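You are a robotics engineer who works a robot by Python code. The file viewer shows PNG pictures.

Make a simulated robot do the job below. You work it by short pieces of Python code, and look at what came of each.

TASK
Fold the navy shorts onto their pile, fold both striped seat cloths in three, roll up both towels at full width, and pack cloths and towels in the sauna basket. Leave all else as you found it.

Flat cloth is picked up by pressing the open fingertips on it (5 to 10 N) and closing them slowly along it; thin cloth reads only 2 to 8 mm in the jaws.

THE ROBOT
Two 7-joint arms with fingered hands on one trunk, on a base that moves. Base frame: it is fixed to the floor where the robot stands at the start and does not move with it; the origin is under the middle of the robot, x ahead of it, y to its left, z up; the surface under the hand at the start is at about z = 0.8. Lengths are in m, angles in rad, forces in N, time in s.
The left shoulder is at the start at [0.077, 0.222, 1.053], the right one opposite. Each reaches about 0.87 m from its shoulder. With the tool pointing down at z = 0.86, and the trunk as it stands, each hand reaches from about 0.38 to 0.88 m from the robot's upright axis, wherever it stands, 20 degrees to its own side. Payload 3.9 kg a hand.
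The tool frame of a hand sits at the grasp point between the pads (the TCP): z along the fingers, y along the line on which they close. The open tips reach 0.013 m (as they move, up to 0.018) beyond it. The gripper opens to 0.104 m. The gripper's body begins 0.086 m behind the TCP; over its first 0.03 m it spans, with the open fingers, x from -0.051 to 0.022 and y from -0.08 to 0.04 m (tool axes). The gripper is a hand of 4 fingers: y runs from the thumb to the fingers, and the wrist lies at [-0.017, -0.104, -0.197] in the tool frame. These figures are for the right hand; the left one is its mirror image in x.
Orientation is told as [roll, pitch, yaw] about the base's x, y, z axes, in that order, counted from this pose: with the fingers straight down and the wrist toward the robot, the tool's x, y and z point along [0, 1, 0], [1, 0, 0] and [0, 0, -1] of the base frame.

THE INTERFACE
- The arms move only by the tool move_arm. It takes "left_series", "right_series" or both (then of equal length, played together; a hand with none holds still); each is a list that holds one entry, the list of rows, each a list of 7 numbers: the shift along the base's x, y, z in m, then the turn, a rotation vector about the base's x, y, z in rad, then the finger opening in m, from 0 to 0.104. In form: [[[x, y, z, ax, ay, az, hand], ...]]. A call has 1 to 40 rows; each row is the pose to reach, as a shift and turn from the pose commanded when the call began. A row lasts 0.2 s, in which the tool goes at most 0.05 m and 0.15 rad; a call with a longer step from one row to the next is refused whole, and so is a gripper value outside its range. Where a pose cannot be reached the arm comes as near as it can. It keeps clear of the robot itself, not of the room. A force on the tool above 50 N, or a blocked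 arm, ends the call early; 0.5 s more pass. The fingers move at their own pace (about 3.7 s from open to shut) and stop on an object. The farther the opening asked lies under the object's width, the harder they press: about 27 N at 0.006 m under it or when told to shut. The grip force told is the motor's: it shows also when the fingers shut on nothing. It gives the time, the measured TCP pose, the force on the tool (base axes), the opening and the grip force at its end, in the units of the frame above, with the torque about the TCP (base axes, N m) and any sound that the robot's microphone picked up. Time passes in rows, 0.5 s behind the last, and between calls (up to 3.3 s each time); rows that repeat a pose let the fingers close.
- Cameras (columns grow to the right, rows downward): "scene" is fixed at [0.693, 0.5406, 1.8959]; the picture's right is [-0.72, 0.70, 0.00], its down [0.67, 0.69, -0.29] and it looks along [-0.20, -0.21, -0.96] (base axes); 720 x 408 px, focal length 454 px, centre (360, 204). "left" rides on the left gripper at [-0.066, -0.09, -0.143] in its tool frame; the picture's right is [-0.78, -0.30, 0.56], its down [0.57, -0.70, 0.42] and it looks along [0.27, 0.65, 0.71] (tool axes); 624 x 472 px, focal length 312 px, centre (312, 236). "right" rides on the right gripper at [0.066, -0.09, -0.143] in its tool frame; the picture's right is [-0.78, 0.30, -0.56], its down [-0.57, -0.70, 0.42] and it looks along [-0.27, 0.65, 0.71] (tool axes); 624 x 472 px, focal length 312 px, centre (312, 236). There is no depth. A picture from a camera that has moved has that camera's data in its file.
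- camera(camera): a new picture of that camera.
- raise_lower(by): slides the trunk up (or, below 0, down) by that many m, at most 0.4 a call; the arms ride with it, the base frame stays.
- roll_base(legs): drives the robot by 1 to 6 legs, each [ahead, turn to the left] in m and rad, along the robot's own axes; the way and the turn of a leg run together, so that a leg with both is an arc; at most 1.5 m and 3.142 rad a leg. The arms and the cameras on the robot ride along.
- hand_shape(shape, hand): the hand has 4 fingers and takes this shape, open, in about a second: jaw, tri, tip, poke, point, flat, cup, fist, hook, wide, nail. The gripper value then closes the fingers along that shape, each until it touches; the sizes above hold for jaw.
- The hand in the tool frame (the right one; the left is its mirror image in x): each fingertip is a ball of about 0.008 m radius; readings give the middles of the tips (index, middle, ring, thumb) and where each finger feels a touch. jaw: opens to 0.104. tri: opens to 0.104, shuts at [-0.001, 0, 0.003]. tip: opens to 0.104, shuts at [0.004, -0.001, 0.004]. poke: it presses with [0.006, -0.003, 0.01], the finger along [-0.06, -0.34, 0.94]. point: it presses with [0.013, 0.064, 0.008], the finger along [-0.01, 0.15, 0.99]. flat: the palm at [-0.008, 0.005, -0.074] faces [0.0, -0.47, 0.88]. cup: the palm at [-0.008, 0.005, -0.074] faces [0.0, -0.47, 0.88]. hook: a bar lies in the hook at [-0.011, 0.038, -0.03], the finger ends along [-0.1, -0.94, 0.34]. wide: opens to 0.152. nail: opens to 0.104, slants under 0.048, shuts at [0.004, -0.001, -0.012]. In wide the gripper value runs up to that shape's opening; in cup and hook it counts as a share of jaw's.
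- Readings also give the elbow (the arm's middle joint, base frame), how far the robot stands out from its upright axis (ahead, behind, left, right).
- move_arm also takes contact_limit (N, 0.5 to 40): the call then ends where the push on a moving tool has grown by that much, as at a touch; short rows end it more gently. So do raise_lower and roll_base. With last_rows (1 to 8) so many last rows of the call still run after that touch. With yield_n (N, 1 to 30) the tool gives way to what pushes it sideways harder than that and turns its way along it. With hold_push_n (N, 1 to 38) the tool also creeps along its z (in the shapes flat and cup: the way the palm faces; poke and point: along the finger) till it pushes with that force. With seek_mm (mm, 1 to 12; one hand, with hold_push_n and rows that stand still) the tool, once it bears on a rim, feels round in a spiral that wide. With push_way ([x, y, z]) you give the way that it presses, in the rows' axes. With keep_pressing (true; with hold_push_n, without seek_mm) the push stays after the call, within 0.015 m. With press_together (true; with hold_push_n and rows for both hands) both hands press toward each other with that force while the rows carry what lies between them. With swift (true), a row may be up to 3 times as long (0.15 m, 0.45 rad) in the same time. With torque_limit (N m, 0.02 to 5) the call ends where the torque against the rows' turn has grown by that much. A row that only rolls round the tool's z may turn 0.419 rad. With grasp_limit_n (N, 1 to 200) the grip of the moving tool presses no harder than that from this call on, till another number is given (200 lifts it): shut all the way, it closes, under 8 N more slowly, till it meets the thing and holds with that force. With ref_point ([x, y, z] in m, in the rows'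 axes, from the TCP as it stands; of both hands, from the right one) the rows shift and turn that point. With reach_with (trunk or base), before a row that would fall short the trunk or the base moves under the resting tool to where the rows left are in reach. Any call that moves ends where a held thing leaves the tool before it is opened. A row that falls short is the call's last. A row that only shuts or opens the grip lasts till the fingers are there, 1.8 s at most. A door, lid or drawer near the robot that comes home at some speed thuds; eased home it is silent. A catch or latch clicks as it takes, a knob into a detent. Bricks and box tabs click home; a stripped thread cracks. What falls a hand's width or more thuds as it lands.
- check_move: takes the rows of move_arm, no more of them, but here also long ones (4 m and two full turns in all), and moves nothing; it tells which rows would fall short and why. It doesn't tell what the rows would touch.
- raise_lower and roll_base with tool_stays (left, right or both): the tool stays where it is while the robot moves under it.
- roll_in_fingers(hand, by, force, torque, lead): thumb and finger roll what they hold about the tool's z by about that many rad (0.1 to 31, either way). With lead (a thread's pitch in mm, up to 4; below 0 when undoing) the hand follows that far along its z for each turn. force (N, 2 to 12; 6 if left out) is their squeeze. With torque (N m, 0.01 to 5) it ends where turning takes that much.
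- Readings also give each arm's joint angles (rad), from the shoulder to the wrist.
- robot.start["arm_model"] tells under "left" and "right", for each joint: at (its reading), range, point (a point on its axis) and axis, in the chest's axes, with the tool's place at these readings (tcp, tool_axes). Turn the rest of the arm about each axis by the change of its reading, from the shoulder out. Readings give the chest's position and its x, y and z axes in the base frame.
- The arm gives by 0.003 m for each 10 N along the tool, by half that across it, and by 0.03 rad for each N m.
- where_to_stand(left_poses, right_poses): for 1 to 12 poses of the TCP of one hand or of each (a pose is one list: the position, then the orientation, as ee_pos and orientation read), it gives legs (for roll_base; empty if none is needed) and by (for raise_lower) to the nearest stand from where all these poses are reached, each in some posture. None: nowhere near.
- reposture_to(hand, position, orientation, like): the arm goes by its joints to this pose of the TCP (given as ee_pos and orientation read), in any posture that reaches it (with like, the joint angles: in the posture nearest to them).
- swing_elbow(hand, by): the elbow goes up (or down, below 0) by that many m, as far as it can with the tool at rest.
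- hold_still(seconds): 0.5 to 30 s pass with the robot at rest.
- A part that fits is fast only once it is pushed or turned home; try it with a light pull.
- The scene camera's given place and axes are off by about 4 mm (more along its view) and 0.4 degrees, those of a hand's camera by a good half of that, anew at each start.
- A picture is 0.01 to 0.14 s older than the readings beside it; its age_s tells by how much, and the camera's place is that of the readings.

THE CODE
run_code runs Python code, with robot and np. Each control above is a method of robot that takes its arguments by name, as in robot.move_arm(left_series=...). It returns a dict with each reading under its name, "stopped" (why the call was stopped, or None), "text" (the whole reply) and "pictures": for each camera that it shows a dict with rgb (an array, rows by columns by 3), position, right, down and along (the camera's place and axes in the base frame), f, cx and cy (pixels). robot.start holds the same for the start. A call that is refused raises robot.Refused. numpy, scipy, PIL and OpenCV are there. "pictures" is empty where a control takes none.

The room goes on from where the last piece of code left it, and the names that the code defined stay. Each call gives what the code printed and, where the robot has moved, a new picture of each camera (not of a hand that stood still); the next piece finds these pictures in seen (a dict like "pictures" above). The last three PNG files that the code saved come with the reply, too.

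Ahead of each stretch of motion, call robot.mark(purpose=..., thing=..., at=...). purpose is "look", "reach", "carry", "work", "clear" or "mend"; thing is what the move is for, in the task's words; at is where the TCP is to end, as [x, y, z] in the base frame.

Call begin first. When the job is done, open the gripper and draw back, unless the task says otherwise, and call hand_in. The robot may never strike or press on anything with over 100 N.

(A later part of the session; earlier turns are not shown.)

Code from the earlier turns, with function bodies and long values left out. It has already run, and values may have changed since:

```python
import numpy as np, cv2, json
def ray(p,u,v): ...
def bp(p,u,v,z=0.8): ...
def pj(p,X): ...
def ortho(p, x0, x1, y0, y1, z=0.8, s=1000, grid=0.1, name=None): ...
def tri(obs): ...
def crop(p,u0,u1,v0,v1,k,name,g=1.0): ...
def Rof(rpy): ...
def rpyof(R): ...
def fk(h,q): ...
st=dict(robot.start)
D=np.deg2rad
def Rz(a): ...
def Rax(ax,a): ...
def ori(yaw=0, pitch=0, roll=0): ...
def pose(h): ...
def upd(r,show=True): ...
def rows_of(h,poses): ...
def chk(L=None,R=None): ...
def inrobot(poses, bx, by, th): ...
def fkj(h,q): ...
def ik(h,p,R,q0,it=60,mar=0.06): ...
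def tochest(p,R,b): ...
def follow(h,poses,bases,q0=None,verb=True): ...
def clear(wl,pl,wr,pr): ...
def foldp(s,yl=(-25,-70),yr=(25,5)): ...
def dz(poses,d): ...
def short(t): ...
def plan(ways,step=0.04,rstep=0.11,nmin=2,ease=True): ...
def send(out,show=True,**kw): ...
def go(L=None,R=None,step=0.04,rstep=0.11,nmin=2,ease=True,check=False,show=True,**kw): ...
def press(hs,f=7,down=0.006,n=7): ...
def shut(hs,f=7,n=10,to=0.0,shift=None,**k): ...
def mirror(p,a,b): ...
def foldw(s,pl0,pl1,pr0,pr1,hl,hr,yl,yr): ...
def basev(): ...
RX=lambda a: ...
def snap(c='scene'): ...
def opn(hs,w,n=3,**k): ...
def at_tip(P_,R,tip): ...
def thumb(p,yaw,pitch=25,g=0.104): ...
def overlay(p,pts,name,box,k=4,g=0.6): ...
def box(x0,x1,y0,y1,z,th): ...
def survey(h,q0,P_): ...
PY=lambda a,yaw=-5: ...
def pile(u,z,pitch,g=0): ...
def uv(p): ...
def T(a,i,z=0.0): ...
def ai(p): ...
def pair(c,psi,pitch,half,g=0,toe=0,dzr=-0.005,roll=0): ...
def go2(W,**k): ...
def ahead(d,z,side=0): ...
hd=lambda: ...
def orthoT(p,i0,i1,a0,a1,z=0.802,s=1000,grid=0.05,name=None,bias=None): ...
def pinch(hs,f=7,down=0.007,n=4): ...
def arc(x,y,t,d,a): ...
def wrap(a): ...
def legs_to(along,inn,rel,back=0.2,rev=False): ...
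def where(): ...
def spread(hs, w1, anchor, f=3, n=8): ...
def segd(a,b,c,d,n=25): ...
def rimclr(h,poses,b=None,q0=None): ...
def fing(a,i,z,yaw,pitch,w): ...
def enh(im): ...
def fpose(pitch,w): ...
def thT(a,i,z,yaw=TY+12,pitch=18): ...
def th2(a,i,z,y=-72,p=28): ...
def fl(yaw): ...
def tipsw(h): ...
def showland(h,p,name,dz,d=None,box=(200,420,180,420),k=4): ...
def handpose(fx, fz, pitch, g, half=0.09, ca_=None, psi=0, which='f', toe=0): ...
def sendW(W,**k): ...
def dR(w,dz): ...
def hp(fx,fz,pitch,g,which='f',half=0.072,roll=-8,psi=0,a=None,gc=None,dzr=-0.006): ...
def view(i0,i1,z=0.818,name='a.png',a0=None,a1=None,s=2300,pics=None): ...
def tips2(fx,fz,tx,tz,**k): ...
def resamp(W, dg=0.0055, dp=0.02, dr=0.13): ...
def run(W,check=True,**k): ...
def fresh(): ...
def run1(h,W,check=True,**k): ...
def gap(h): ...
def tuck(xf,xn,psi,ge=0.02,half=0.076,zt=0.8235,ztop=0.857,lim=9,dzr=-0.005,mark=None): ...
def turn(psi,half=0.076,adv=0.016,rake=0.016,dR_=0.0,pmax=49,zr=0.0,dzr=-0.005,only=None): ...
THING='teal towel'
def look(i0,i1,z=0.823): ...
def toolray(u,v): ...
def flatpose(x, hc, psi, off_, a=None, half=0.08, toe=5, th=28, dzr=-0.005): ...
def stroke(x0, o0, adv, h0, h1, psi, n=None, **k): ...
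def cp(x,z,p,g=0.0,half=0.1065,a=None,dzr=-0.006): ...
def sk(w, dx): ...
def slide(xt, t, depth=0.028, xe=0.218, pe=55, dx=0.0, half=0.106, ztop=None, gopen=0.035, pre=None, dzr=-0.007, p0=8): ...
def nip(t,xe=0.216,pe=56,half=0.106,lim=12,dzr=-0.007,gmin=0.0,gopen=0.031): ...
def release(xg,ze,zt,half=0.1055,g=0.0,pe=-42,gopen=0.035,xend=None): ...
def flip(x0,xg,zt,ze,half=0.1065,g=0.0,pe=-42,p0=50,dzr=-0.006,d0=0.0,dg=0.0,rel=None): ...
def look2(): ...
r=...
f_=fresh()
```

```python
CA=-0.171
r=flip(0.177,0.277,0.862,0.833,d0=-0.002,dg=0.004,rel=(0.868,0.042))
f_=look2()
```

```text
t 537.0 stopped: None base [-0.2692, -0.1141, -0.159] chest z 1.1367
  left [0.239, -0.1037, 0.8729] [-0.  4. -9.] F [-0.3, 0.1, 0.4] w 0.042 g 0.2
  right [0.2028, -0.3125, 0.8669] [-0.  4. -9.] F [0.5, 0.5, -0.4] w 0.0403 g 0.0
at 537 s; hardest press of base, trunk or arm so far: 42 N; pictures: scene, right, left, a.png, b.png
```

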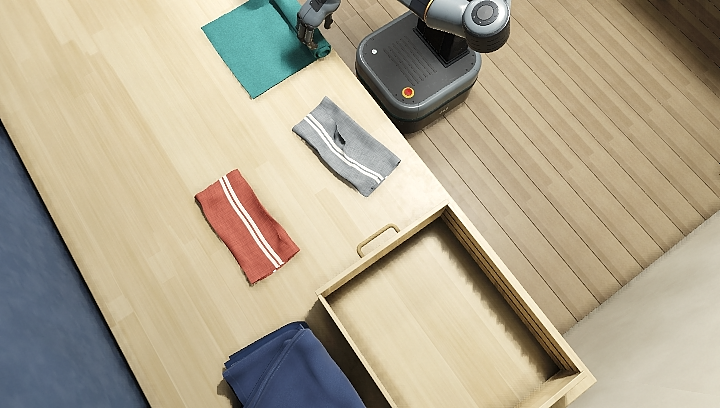

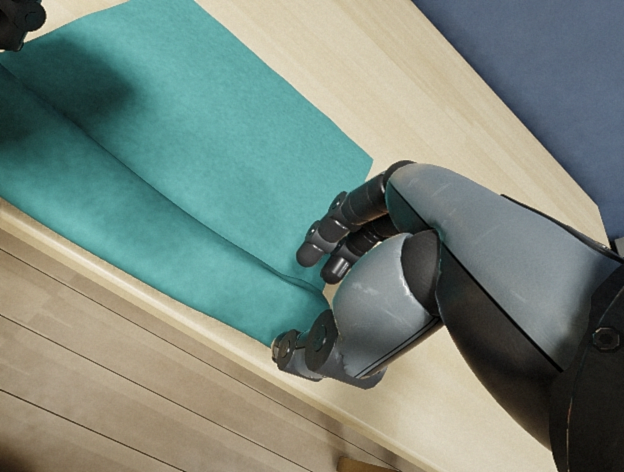

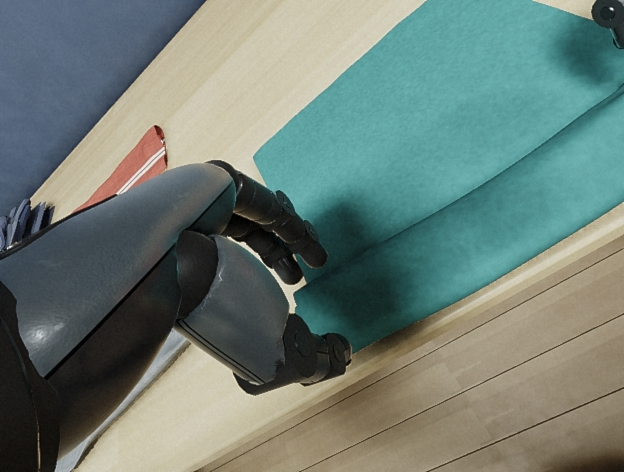

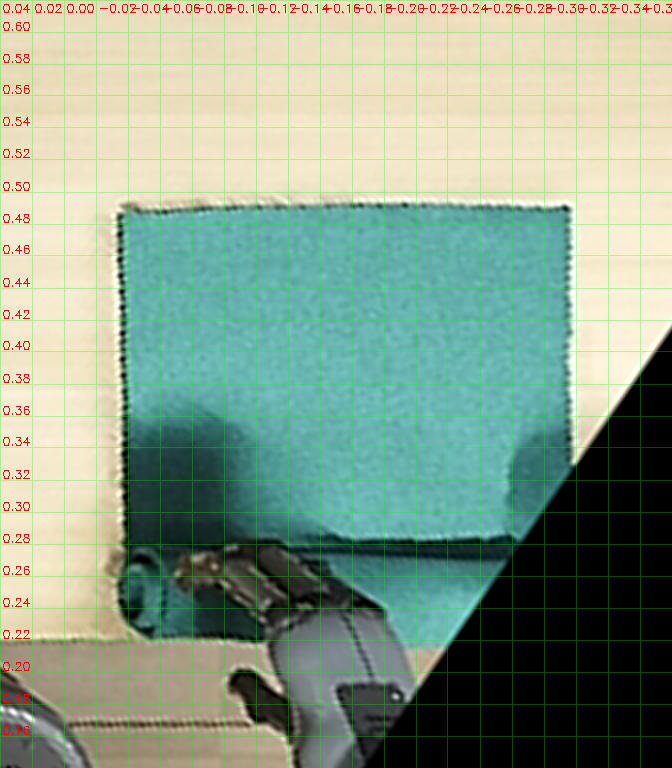

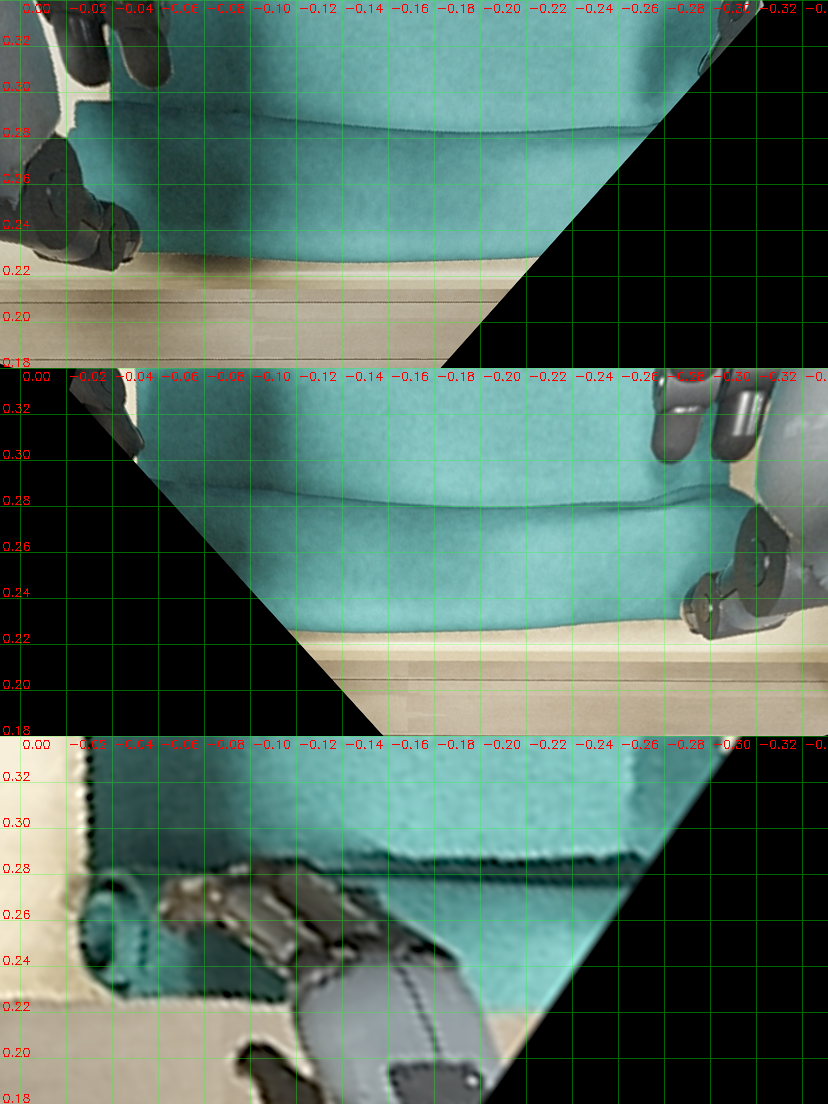

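```python
def slide(xt,t,depth=0.033,xe=0.2185,pe=65,dx=0.0,half=0.106,ztop=None,gopen=0.05,dzr=-0.007,p0=27,gend=None):
    K=dict(half=half,roll=0,dzr=dzr,psi=0);z=0.8112+t
    xl=xt+depth;ztop=ztop or z+0.030;gend=gend or t+0.02
    W=[sk(hp(xl-0.002,ztop,8,gopen-0.004,**K),dx),sk(hp(xl,z+0.008,p0*0.8,gopen,**K),dx),sk(hp(xl,z,p0,gopen,**K),dx)]
    W+=[sk(hp(xl+(xe-xl)*0.55,z,p0+(pe-p0)*0.45,(gopen+gend)/2+0.002,**K),dx*0.45),hp(xe,z-0.001,pe,gend,**K)]
    robot.mark(purpose='work',thing=THING,at=W[-1][0][0].tolist())
    return run(W,dp=0.012,dr=0.125)
CA=-0.172
r=slide(0.2295,0.0165,dx=0.0)
f_=fresh();orthoT(f_['scene'],0.14,0.34,-0.32,0.04,z=0.816,s=2400,grid=0.02,name='a.png');
crop(f_['left'],260,500,150,380,3,'b.png',0.6);crop(f_['right'],140,380,150,380,3,'c.png',0.6)
```

```text
t 539.8 stopped: None base [-0.2692, -0.1141, -0.159] chest z 1.1374
  left [0.1909, -0.0973, 0.8053] [  0. -65. -10.] F [0.3, -2.3, -0.9] w 0.0357 g 0.0
  right [0.1576, -0.3061, 0.7984] [  1. -65. -10.] F [1.5, 0.6, 1.2] w 0.0389 g 0.0
at 540 s; hardest press of base, trunk or arm so far: 42 N; pictures: scene, right, left, a.png, b.png, c.png
```

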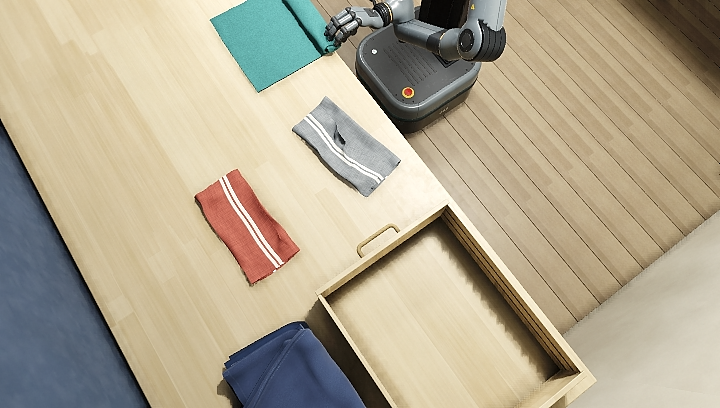

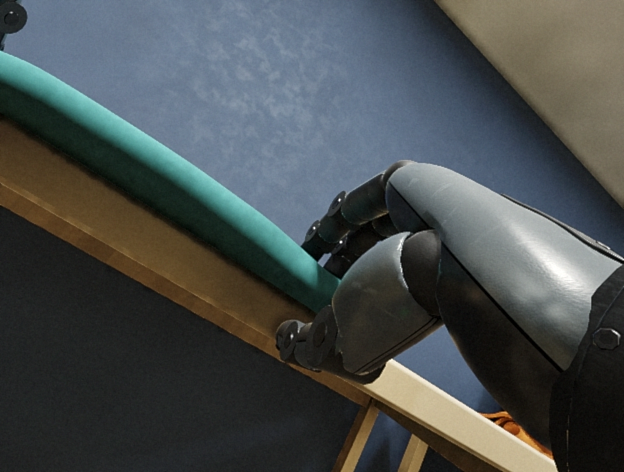

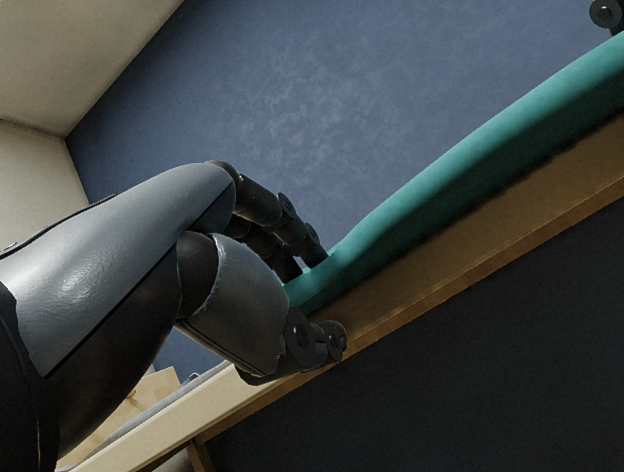

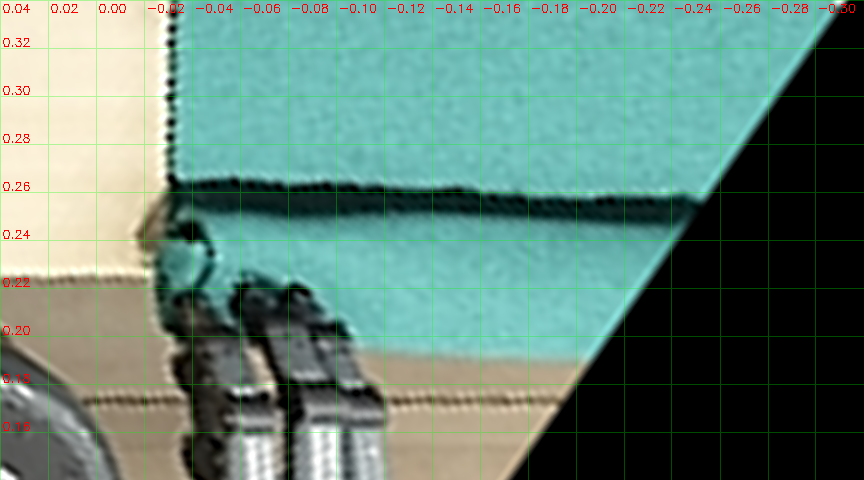

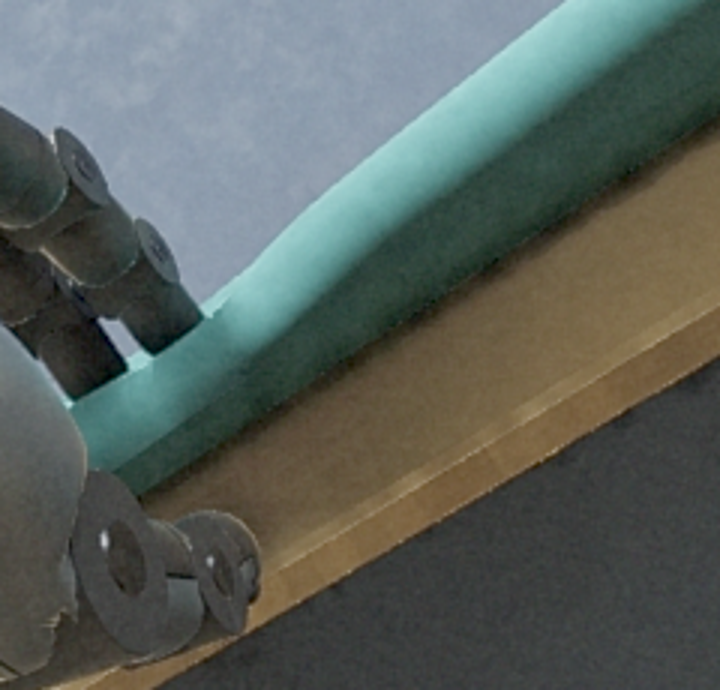

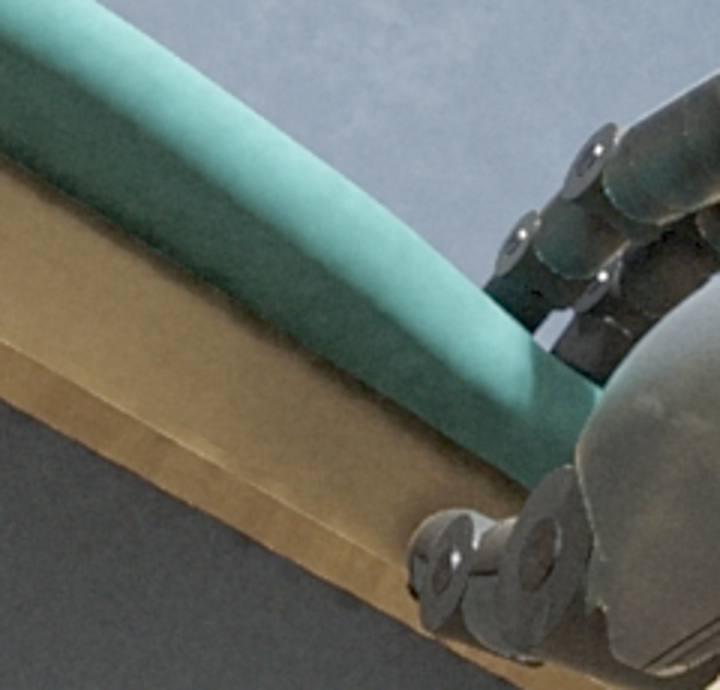

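```python
r=nip(0.017,xe=0.218,pe=66,gopen=0.036,gmin=0.004)
if min(st['left_gripper_width'],st['right_gripper_width'])>0.007 and not r['stopped']:
    r=flip(0.185,0.272,0.863,0.835,d0=0.0,dg=0.007,g=0.004,p0=56,rel=(0.872,0.046))
f_=look2()
```

```text
t 542.0 stopped: None base [-0.2691, -0.1141, -0.159] chest z 1.1373
  left [0.1946, -0.0977, 0.8139] [  0. -66.  -9.] F [0.3, -2.5, 0.1] w 0.0151 g 12.1
  right [0.1619, -0.3072, 0.8076] [ -0. -66.  -9.] F [1.3, 0.5, 2.8] w 0.0153 g 11.9
gaps 0.0101 0.0099
t 548.1 stopped: None base [-0.2692, -0.1141, -0.159] chest z 1.1369
  left [0.2341, -0.1041, 0.8777] [ 0.  4. -9.] F [-0.2, -0.2, 0.0] w 0.0458 g 0.1
  right [0.1934, -0.3113, 0.8709] [ 0.  4. -9.] F [0.1, 0.5, -0.4] w 0.0454 g 0.0
at 548 s; hardest press of base, trunk or arm so far: 42 N; pictures: scene, right, left, a.png, b.png
```

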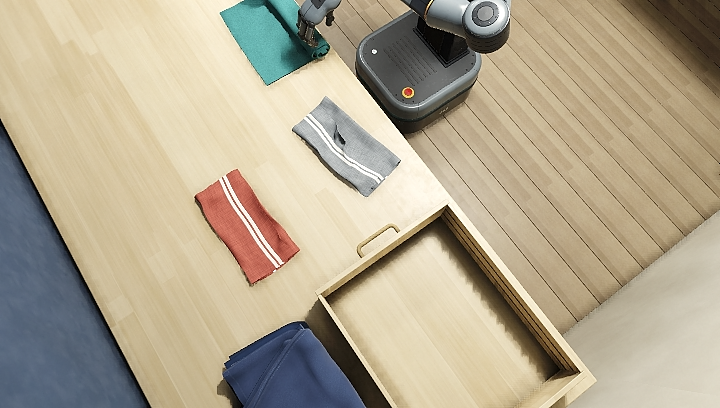

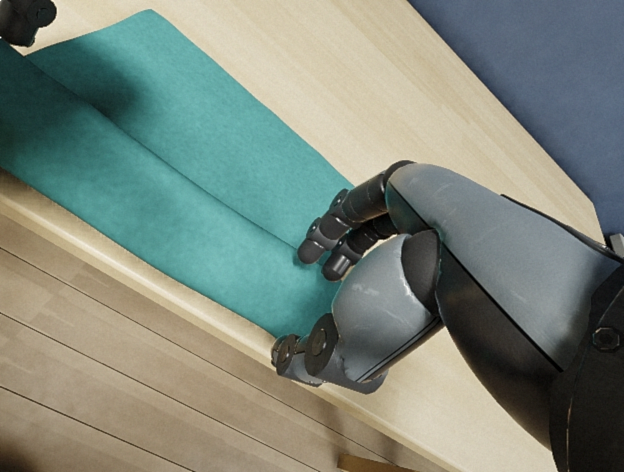

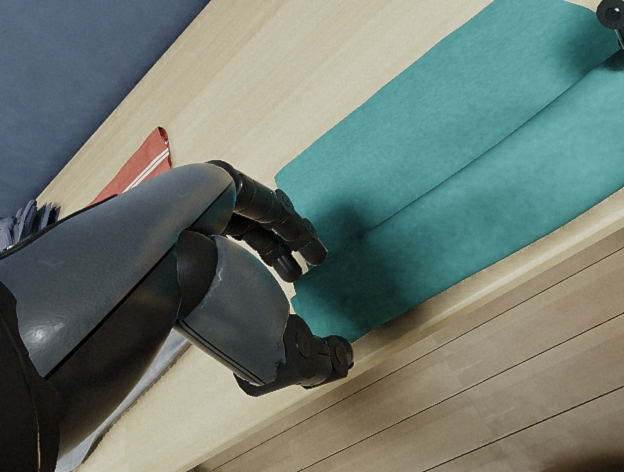

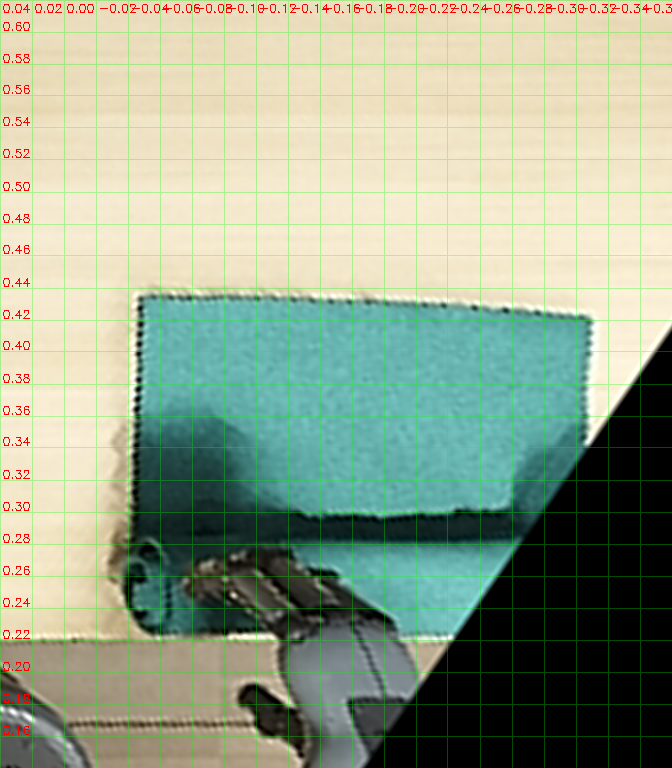

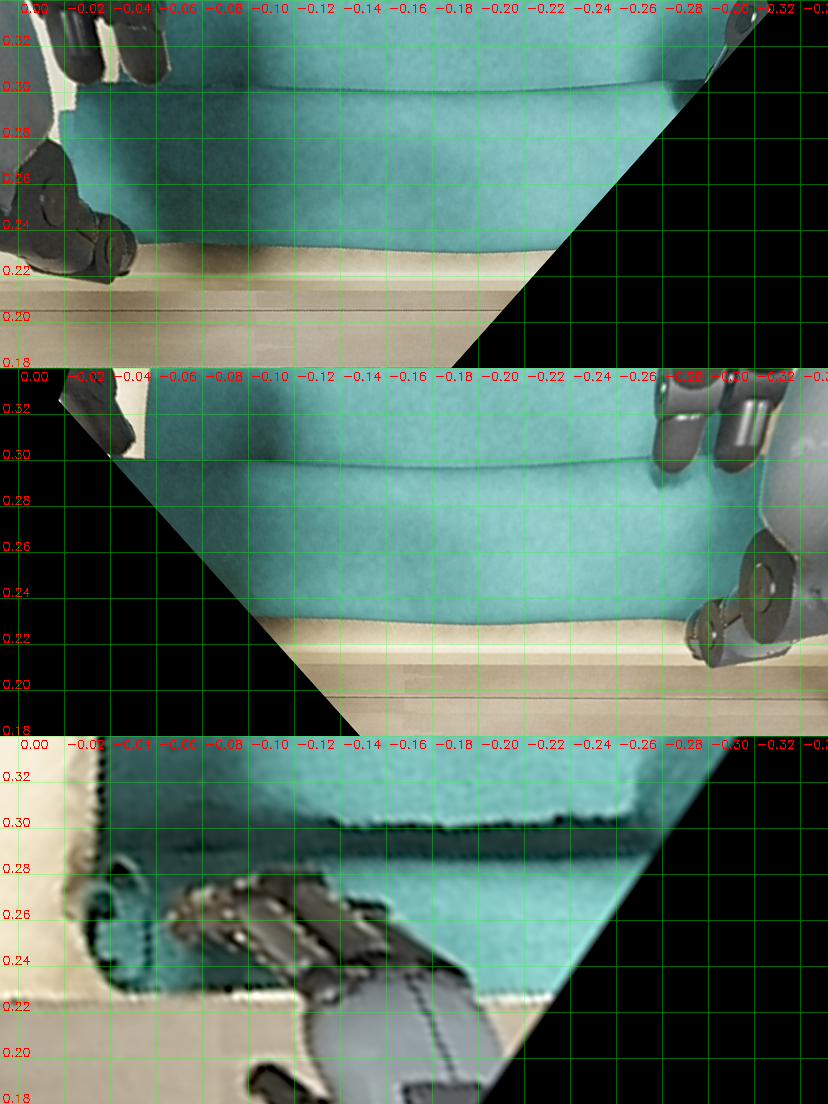

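```python
CA=-0.177
r=slide(0.2325,0.020,dx=0.007,depth=0.033,gopen=0.052)
f_=fresh();orthoT(f_['scene'],0.14,0.34,-0.32,0.04,z=0.818,s=2400,grid=0.02,name='c.png');
if r and not r['stopped']:
    r=nip(0.0205,xe=0.218,pe=66,gopen=0.04,gmin=0.006)
```

```text
t 550.7 stopped: None base [-0.2692, -0.1141, -0.159] chest z 1.1369
  left [0.1892, -0.1017, 0.807] [  0. -65.  -9.] F [0.0, -2.6, -0.5] w 0.0426 g 1.0
  right [0.1562, -0.3107, 0.799] [  1. -65. -10.] F [0.6, 0.6, 0.3] w 0.0414 g 0.0
t 553.7 stopped: None base [-0.2692, -0.1141, -0.159] chest z 1.1368
  left [0.1939, -0.1029, 0.8155] [ -0. -66.  -9.] F [0.6, -2.8, 0.7] w 0.0176 g 11.6
  right [0.1606, -0.3127, 0.8096] [ -1. -66.  -8.] F [1.7, 1.6, 1.9] w 0.013 g 12.4
gaps 0.01 0.0071
at 554 s; hardest press of base, trunk or arm so far: 42 N; pictures: scene, right, left, c.png
```

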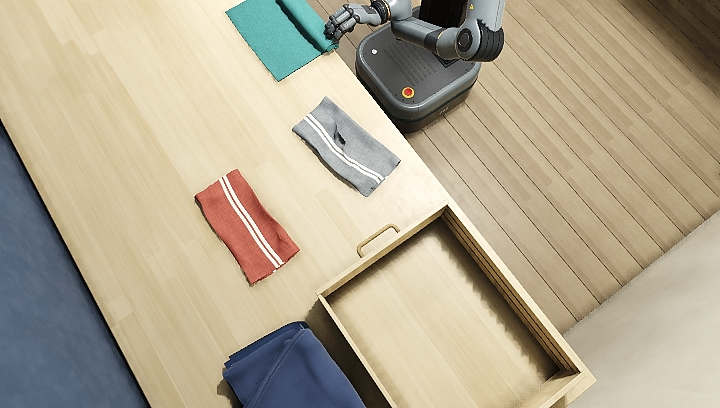

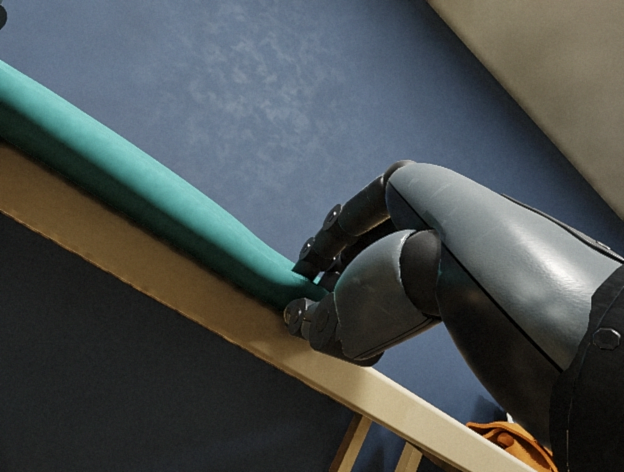

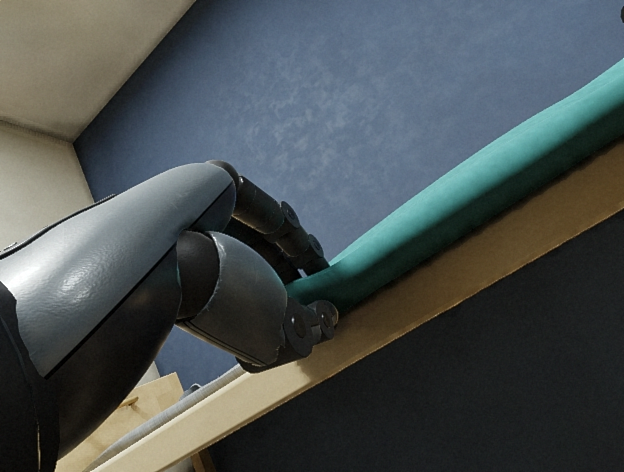

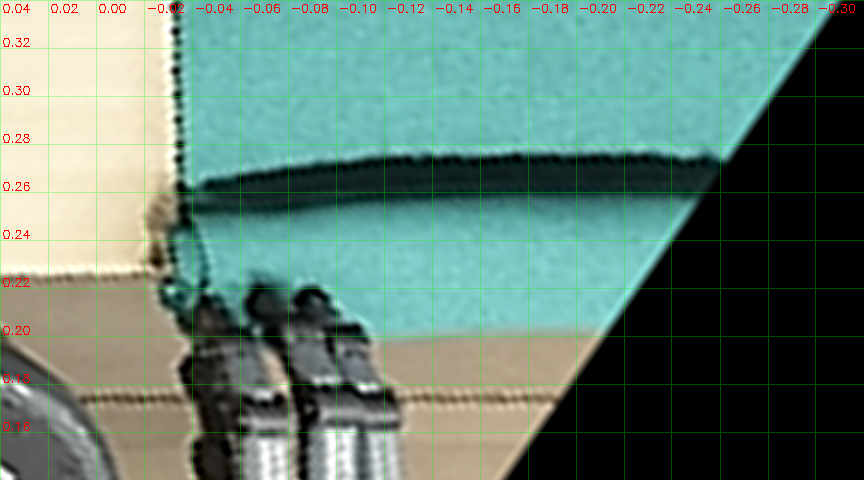

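```python
CA=-0.179
r=flip(0.183,0.278,0.868,0.836,d0=0.0,dg=0.0,g=0.004,p0=56,rel=(0.876,0.048))
f_=look2()
```

```text
t 560.1 stopped: None base [-0.2692, -0.1141, -0.159] chest z 1.1364
  left [0.2345, -0.1112, 0.8812] [-0.  4. -9.] F [-0.3, -0.1, 0.3] w 0.0462 g 0.1
  right [0.201, -0.3196, 0.8749] [ 0.  4. -9.] F [0.4, 0.5, -0.7] w 0.0473 g 0.0
at 560 s; hardest press of base, trunk or arm so far: 42 N; pictures: scene, right, left, a.png, b.png
```

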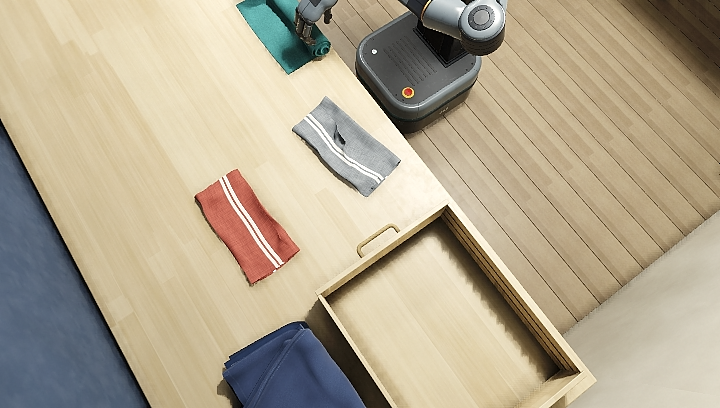

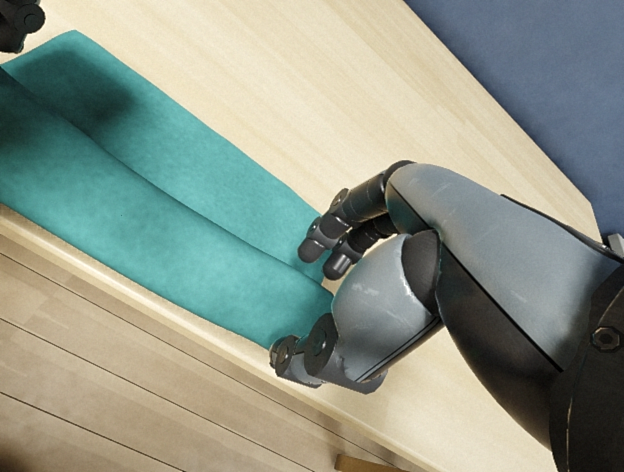

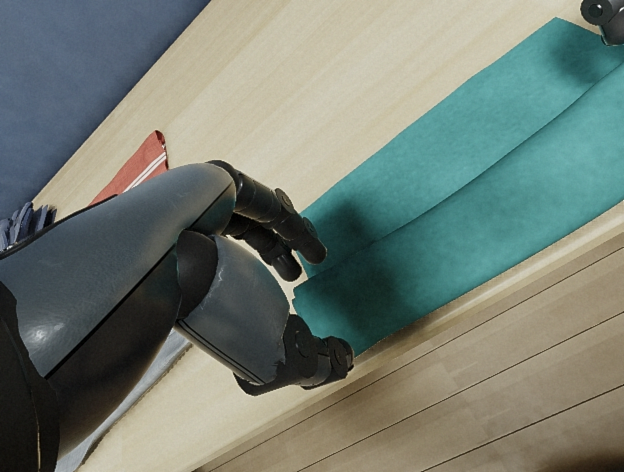

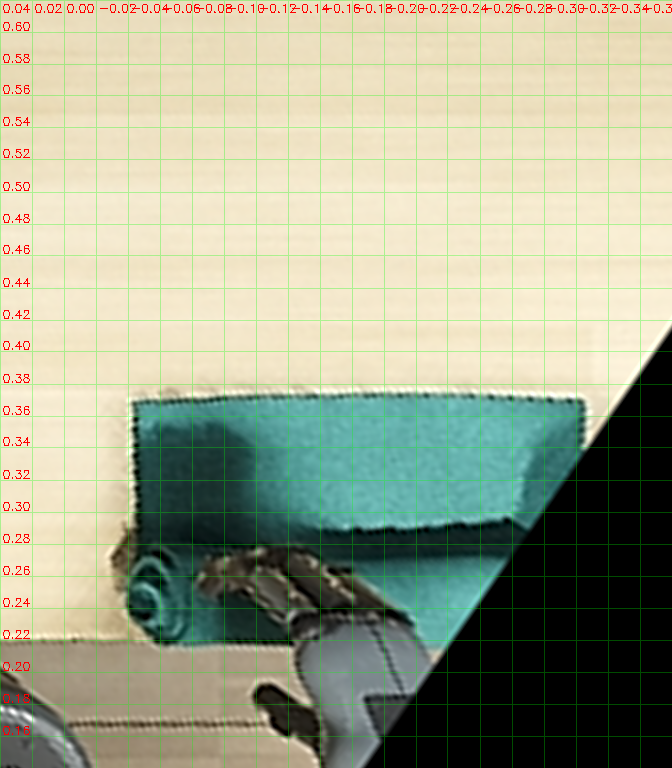

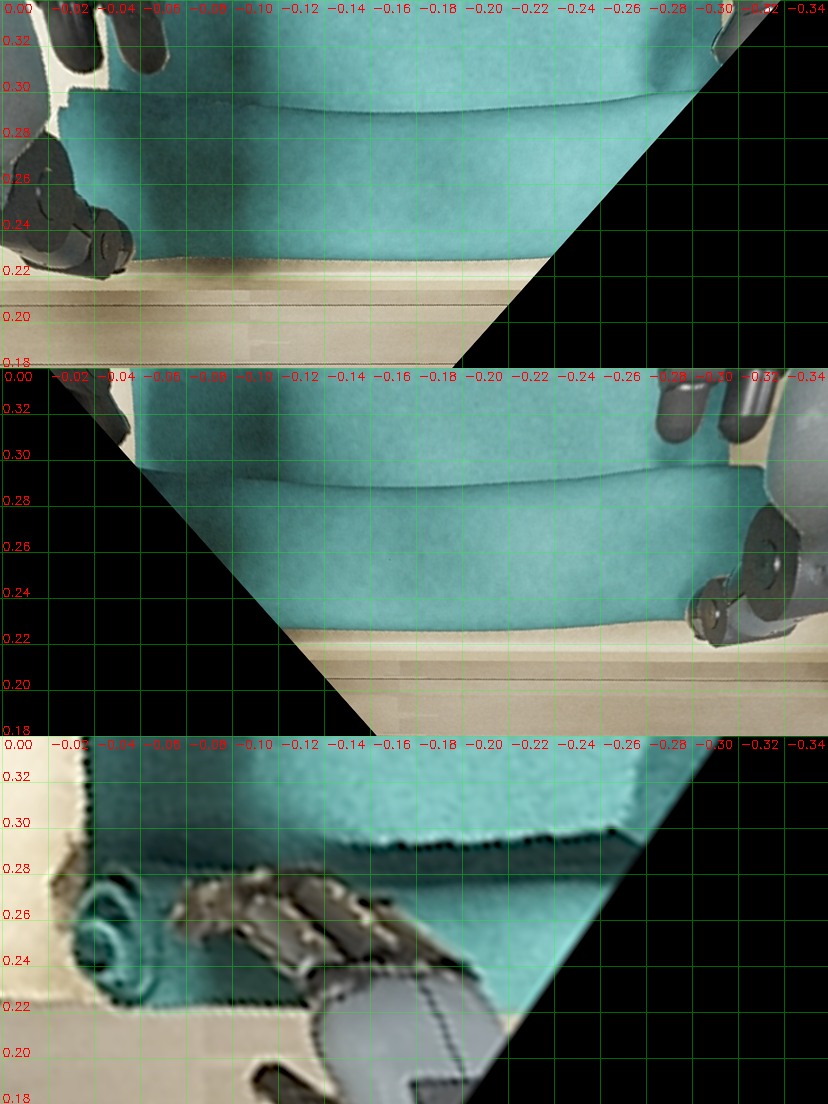

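```python
CA=-0.18
r=slide(0.229,0.024,dx=-0.001,depth=0.034,gopen=0.056,p0=25)
f_=fresh();orthoT(f_['scene'],0.14,0.34,-0.32,0.04,z=0.82,s=2400,grid=0.02,name='c.png');
if r and not r['stopped']:
    r=nip(0.0235,xe=0.218,pe=67,gopen=0.044,gmin=0.008)
```

```text
t 563.0 stopped: None base [-0.2692, -0.1141, -0.159] chest z 1.1372
  left [0.1872, -0.1053, 0.8095] [  0. -65.  -9.] F [-0.1, -2.3, -1.1] w 0.0422 g 0.1
  right [0.1544, -0.3139, 0.8019] [  0. -65.  -9.] F [1.4, 0.9, 1.7] w 0.0397 g 0.0
t 566.5 stopped: None base [-0.2692, -0.1141, -0.159] chest z 1.1372
  left [0.1927, -0.1044, 0.8175] [ -0. -67.  -8.] F [-0.9, -1.9, 0.8] w 0.0107 g 11.8
  right [0.1607, -0.3147, 0.811] [ -1. -67.  -9.] F [1.2, 0.5, 2.7] w 0.0168 g 12.0
gaps 0.0063 0.0131
at 567 s; hardest press of base, trunk or arm so far: 42 N; pictures: scene, right, left, c.png
```

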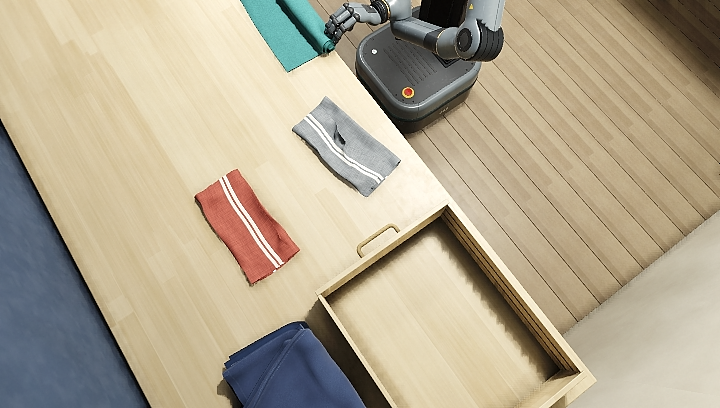

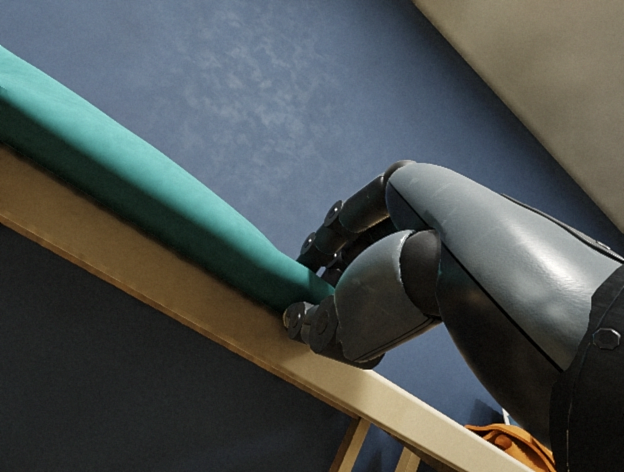

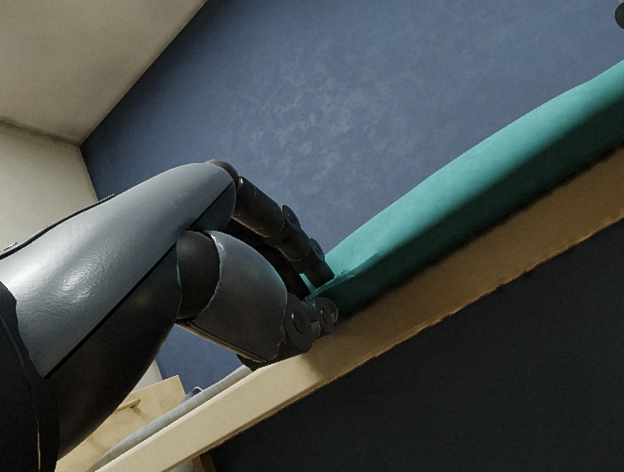

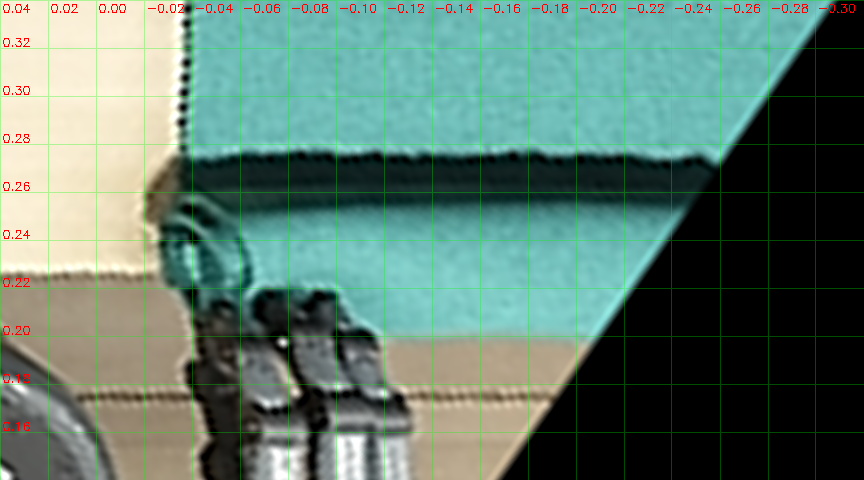

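```python
CA=-0.181
r=flip(0.192,0.296,0.873,0.838,d0=-0.003,dg=0.005,g=0.002,p0=56,rel=(0.880,0.06))
f_=fresh();orthoT(f_['scene'],0.14,0.5,-0.38,0.04,z=0.802,s=1800,grid=0.02,name='a.png');view(0.20,0.38,z=0.82,pics=f_,name='b.png')
```

```text
t 573.2 stopped: None base [-0.2692, -0.1141, -0.159] chest z 1.1369
  left [0.2482, -0.1156, 0.8854] [-0.  4. -9.] F [-0.3, -0.2, 0.3] w 0.058 g 0.0
  right [0.2091, -0.3233, 0.8795] [ 0.  4. -9.] F [0.9, 0.1, -0.5] w 0.0582 g 0.0
at 573 s; hardest press of base, trunk or arm so far: 42 N; pictures: scene, right, left, a.png, b.png
```

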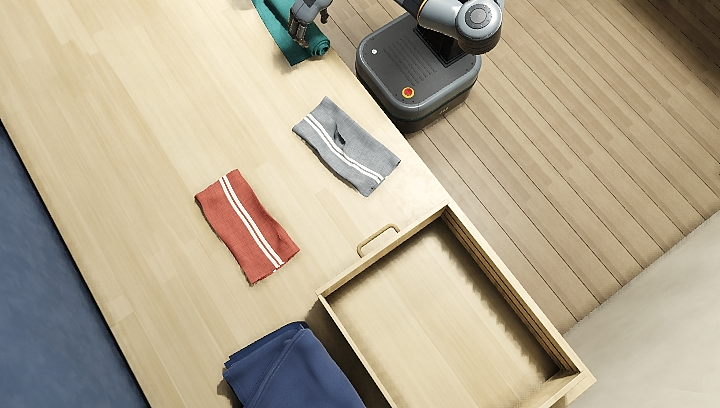

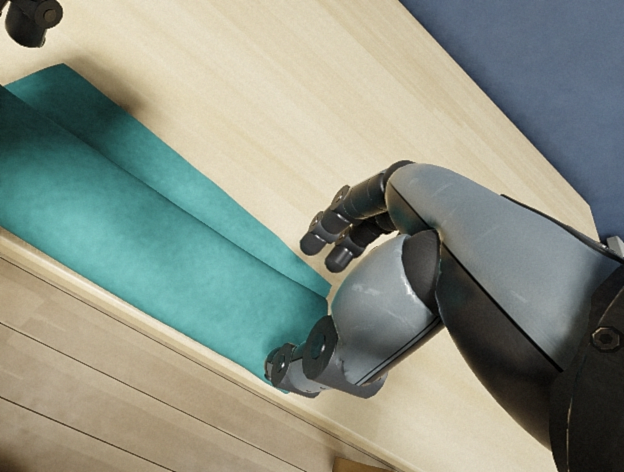

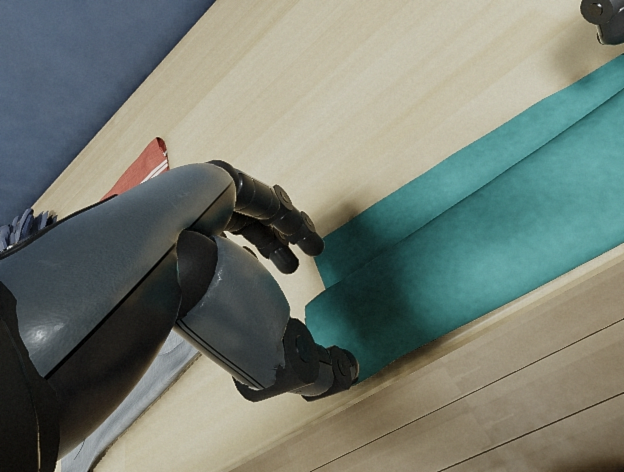

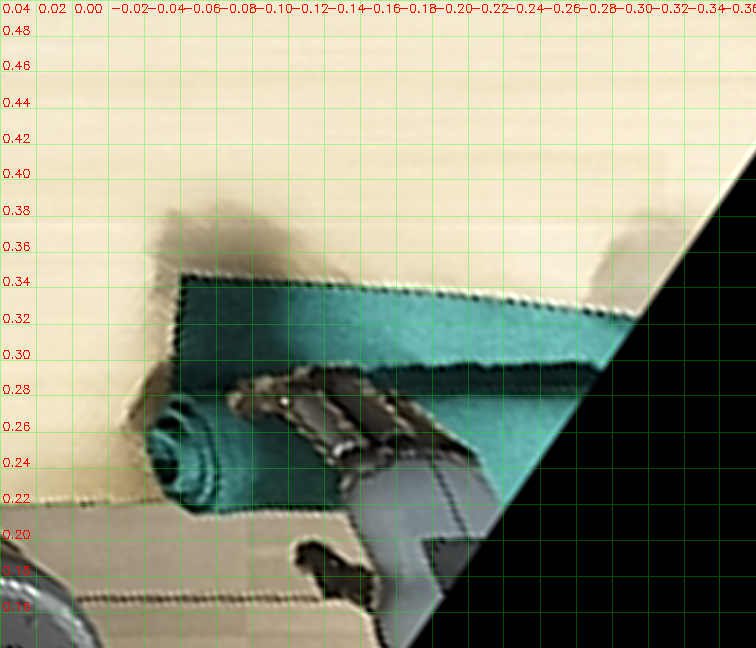

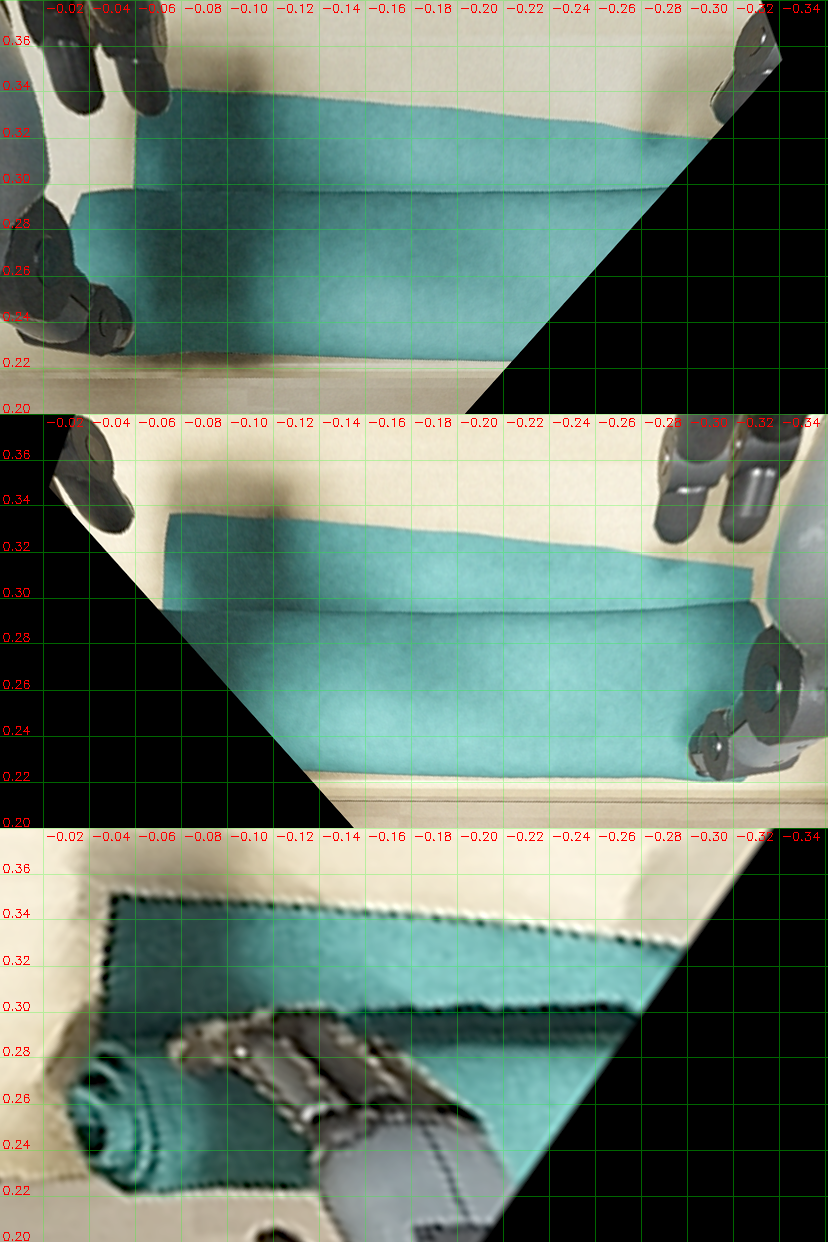

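```python
CA=-0.187;K=dict(half=0.095,roll=0,dzr=-0.0065,psi=0)
W=[tips2(0.298,0.872,0.212,0.850,**K),tips2(0.294,0.864,0.210,0.819,**K),tips2(0.283,0.851,0.222,0.818,**K),tips2(0.273,0.843,0.233,0.818,**K)]
W+=[tuple((a[0],a[1],0.02) for a in W[-1])]
X=resamp(W);X+=[X[-1]]*2
robot.mark(purpose='work',thing=THING,at=W[-1][0][0].tolist())
r=sendW(X,grasp_limit_n=8);print(gap('left'),gap('right'))
```

```text
t 577.7 stopped: None base [-0.2692, -0.1141, -0.159] chest z 1.137
  left [0.2331, -0.1307, 0.8355] [  0. -32.  -9.] F [-0.7, -2.0, 0.0] w 0.0202 g 1.1
  right [0.2037, -0.318, 0.8281] [  0. -31.  -9.] F [0.6, 1.1, 1.0] w 0.0183 g 1.3
0.019549999999999998 0.01815
at 578 s; hardest press of base, trunk or arm so far: 42 N; pictures: scene, right, left
```

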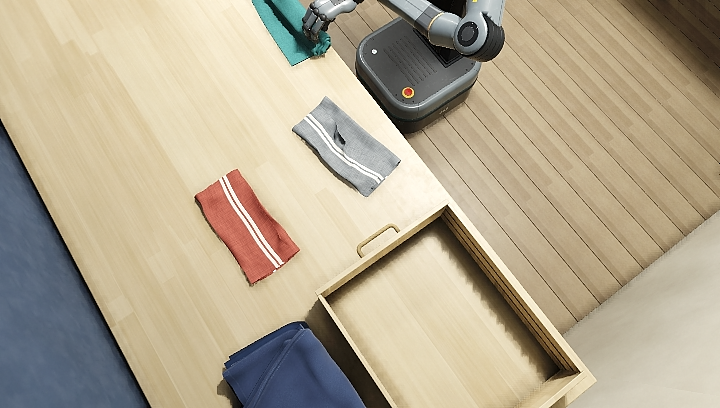

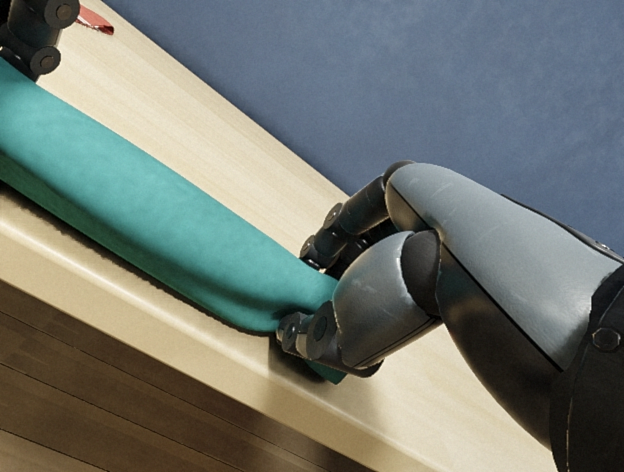

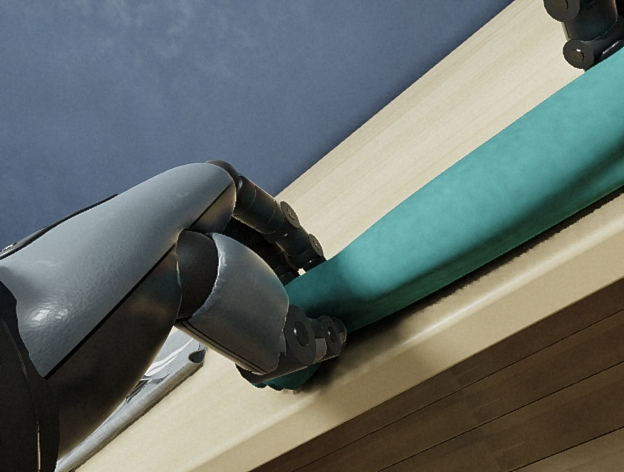

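```python
c=lambda x,z,p,k:sk(cp(x,z,p,g=0.013,half=0.095,dzr=-0.0065),0.010*k)
W=[c(0.255,0.837,30,0),c(0.266,0.845,5,0.3),c(0.287,0.848,-24,0.7),c(0.308,0.842,-48,1)]
W+=[sk(w,0.012) for w in[tips2(0.330,0.824,0.300,0.853,**K),tips2(0.358,0.823,0.312,0.853,**K),tips2(0.385,0.826,0.326,0.852,**K),tips2(0.398,0.842,0.333,0.862,**K),tips2(0.398,0.875,0.326,0.885,**K)]]
robot.mark(purpose='work',thing=THING,at=W[-1][0][0].tolist())
r=run(W,dp=0.012,dr=0.12)
f_=fresh();orthoT(f_['scene'],0.14,0.5,-0.38,0.04,z=0.802,s=1800,grid=0.02,name='a.png');view(0.22,0.40,z=0.82,pics=f_,name='b.png');crop(f_['scene'],240,350,0,100,8,'c.png',0.7)
```

```text
t 582.8 stopped: None base [-0.2692, -0.1141, -0.159] chest z 1.1374
  left [0.3513, -0.1484, 0.8837] [ 0.  8. -9.] F [-0.3, -0.2, 0.7] w 0.0544 g 0.0
  right [0.31, -0.3345, 0.8771] [-0.  7. -9.] F [0.3, 1.2, -0.4] w 0.0544 g 0.1
at 583 s; hardest press of base, trunk or arm so far: 42 N; pictures: scene, right, left, a.png, b.png, c.png
```

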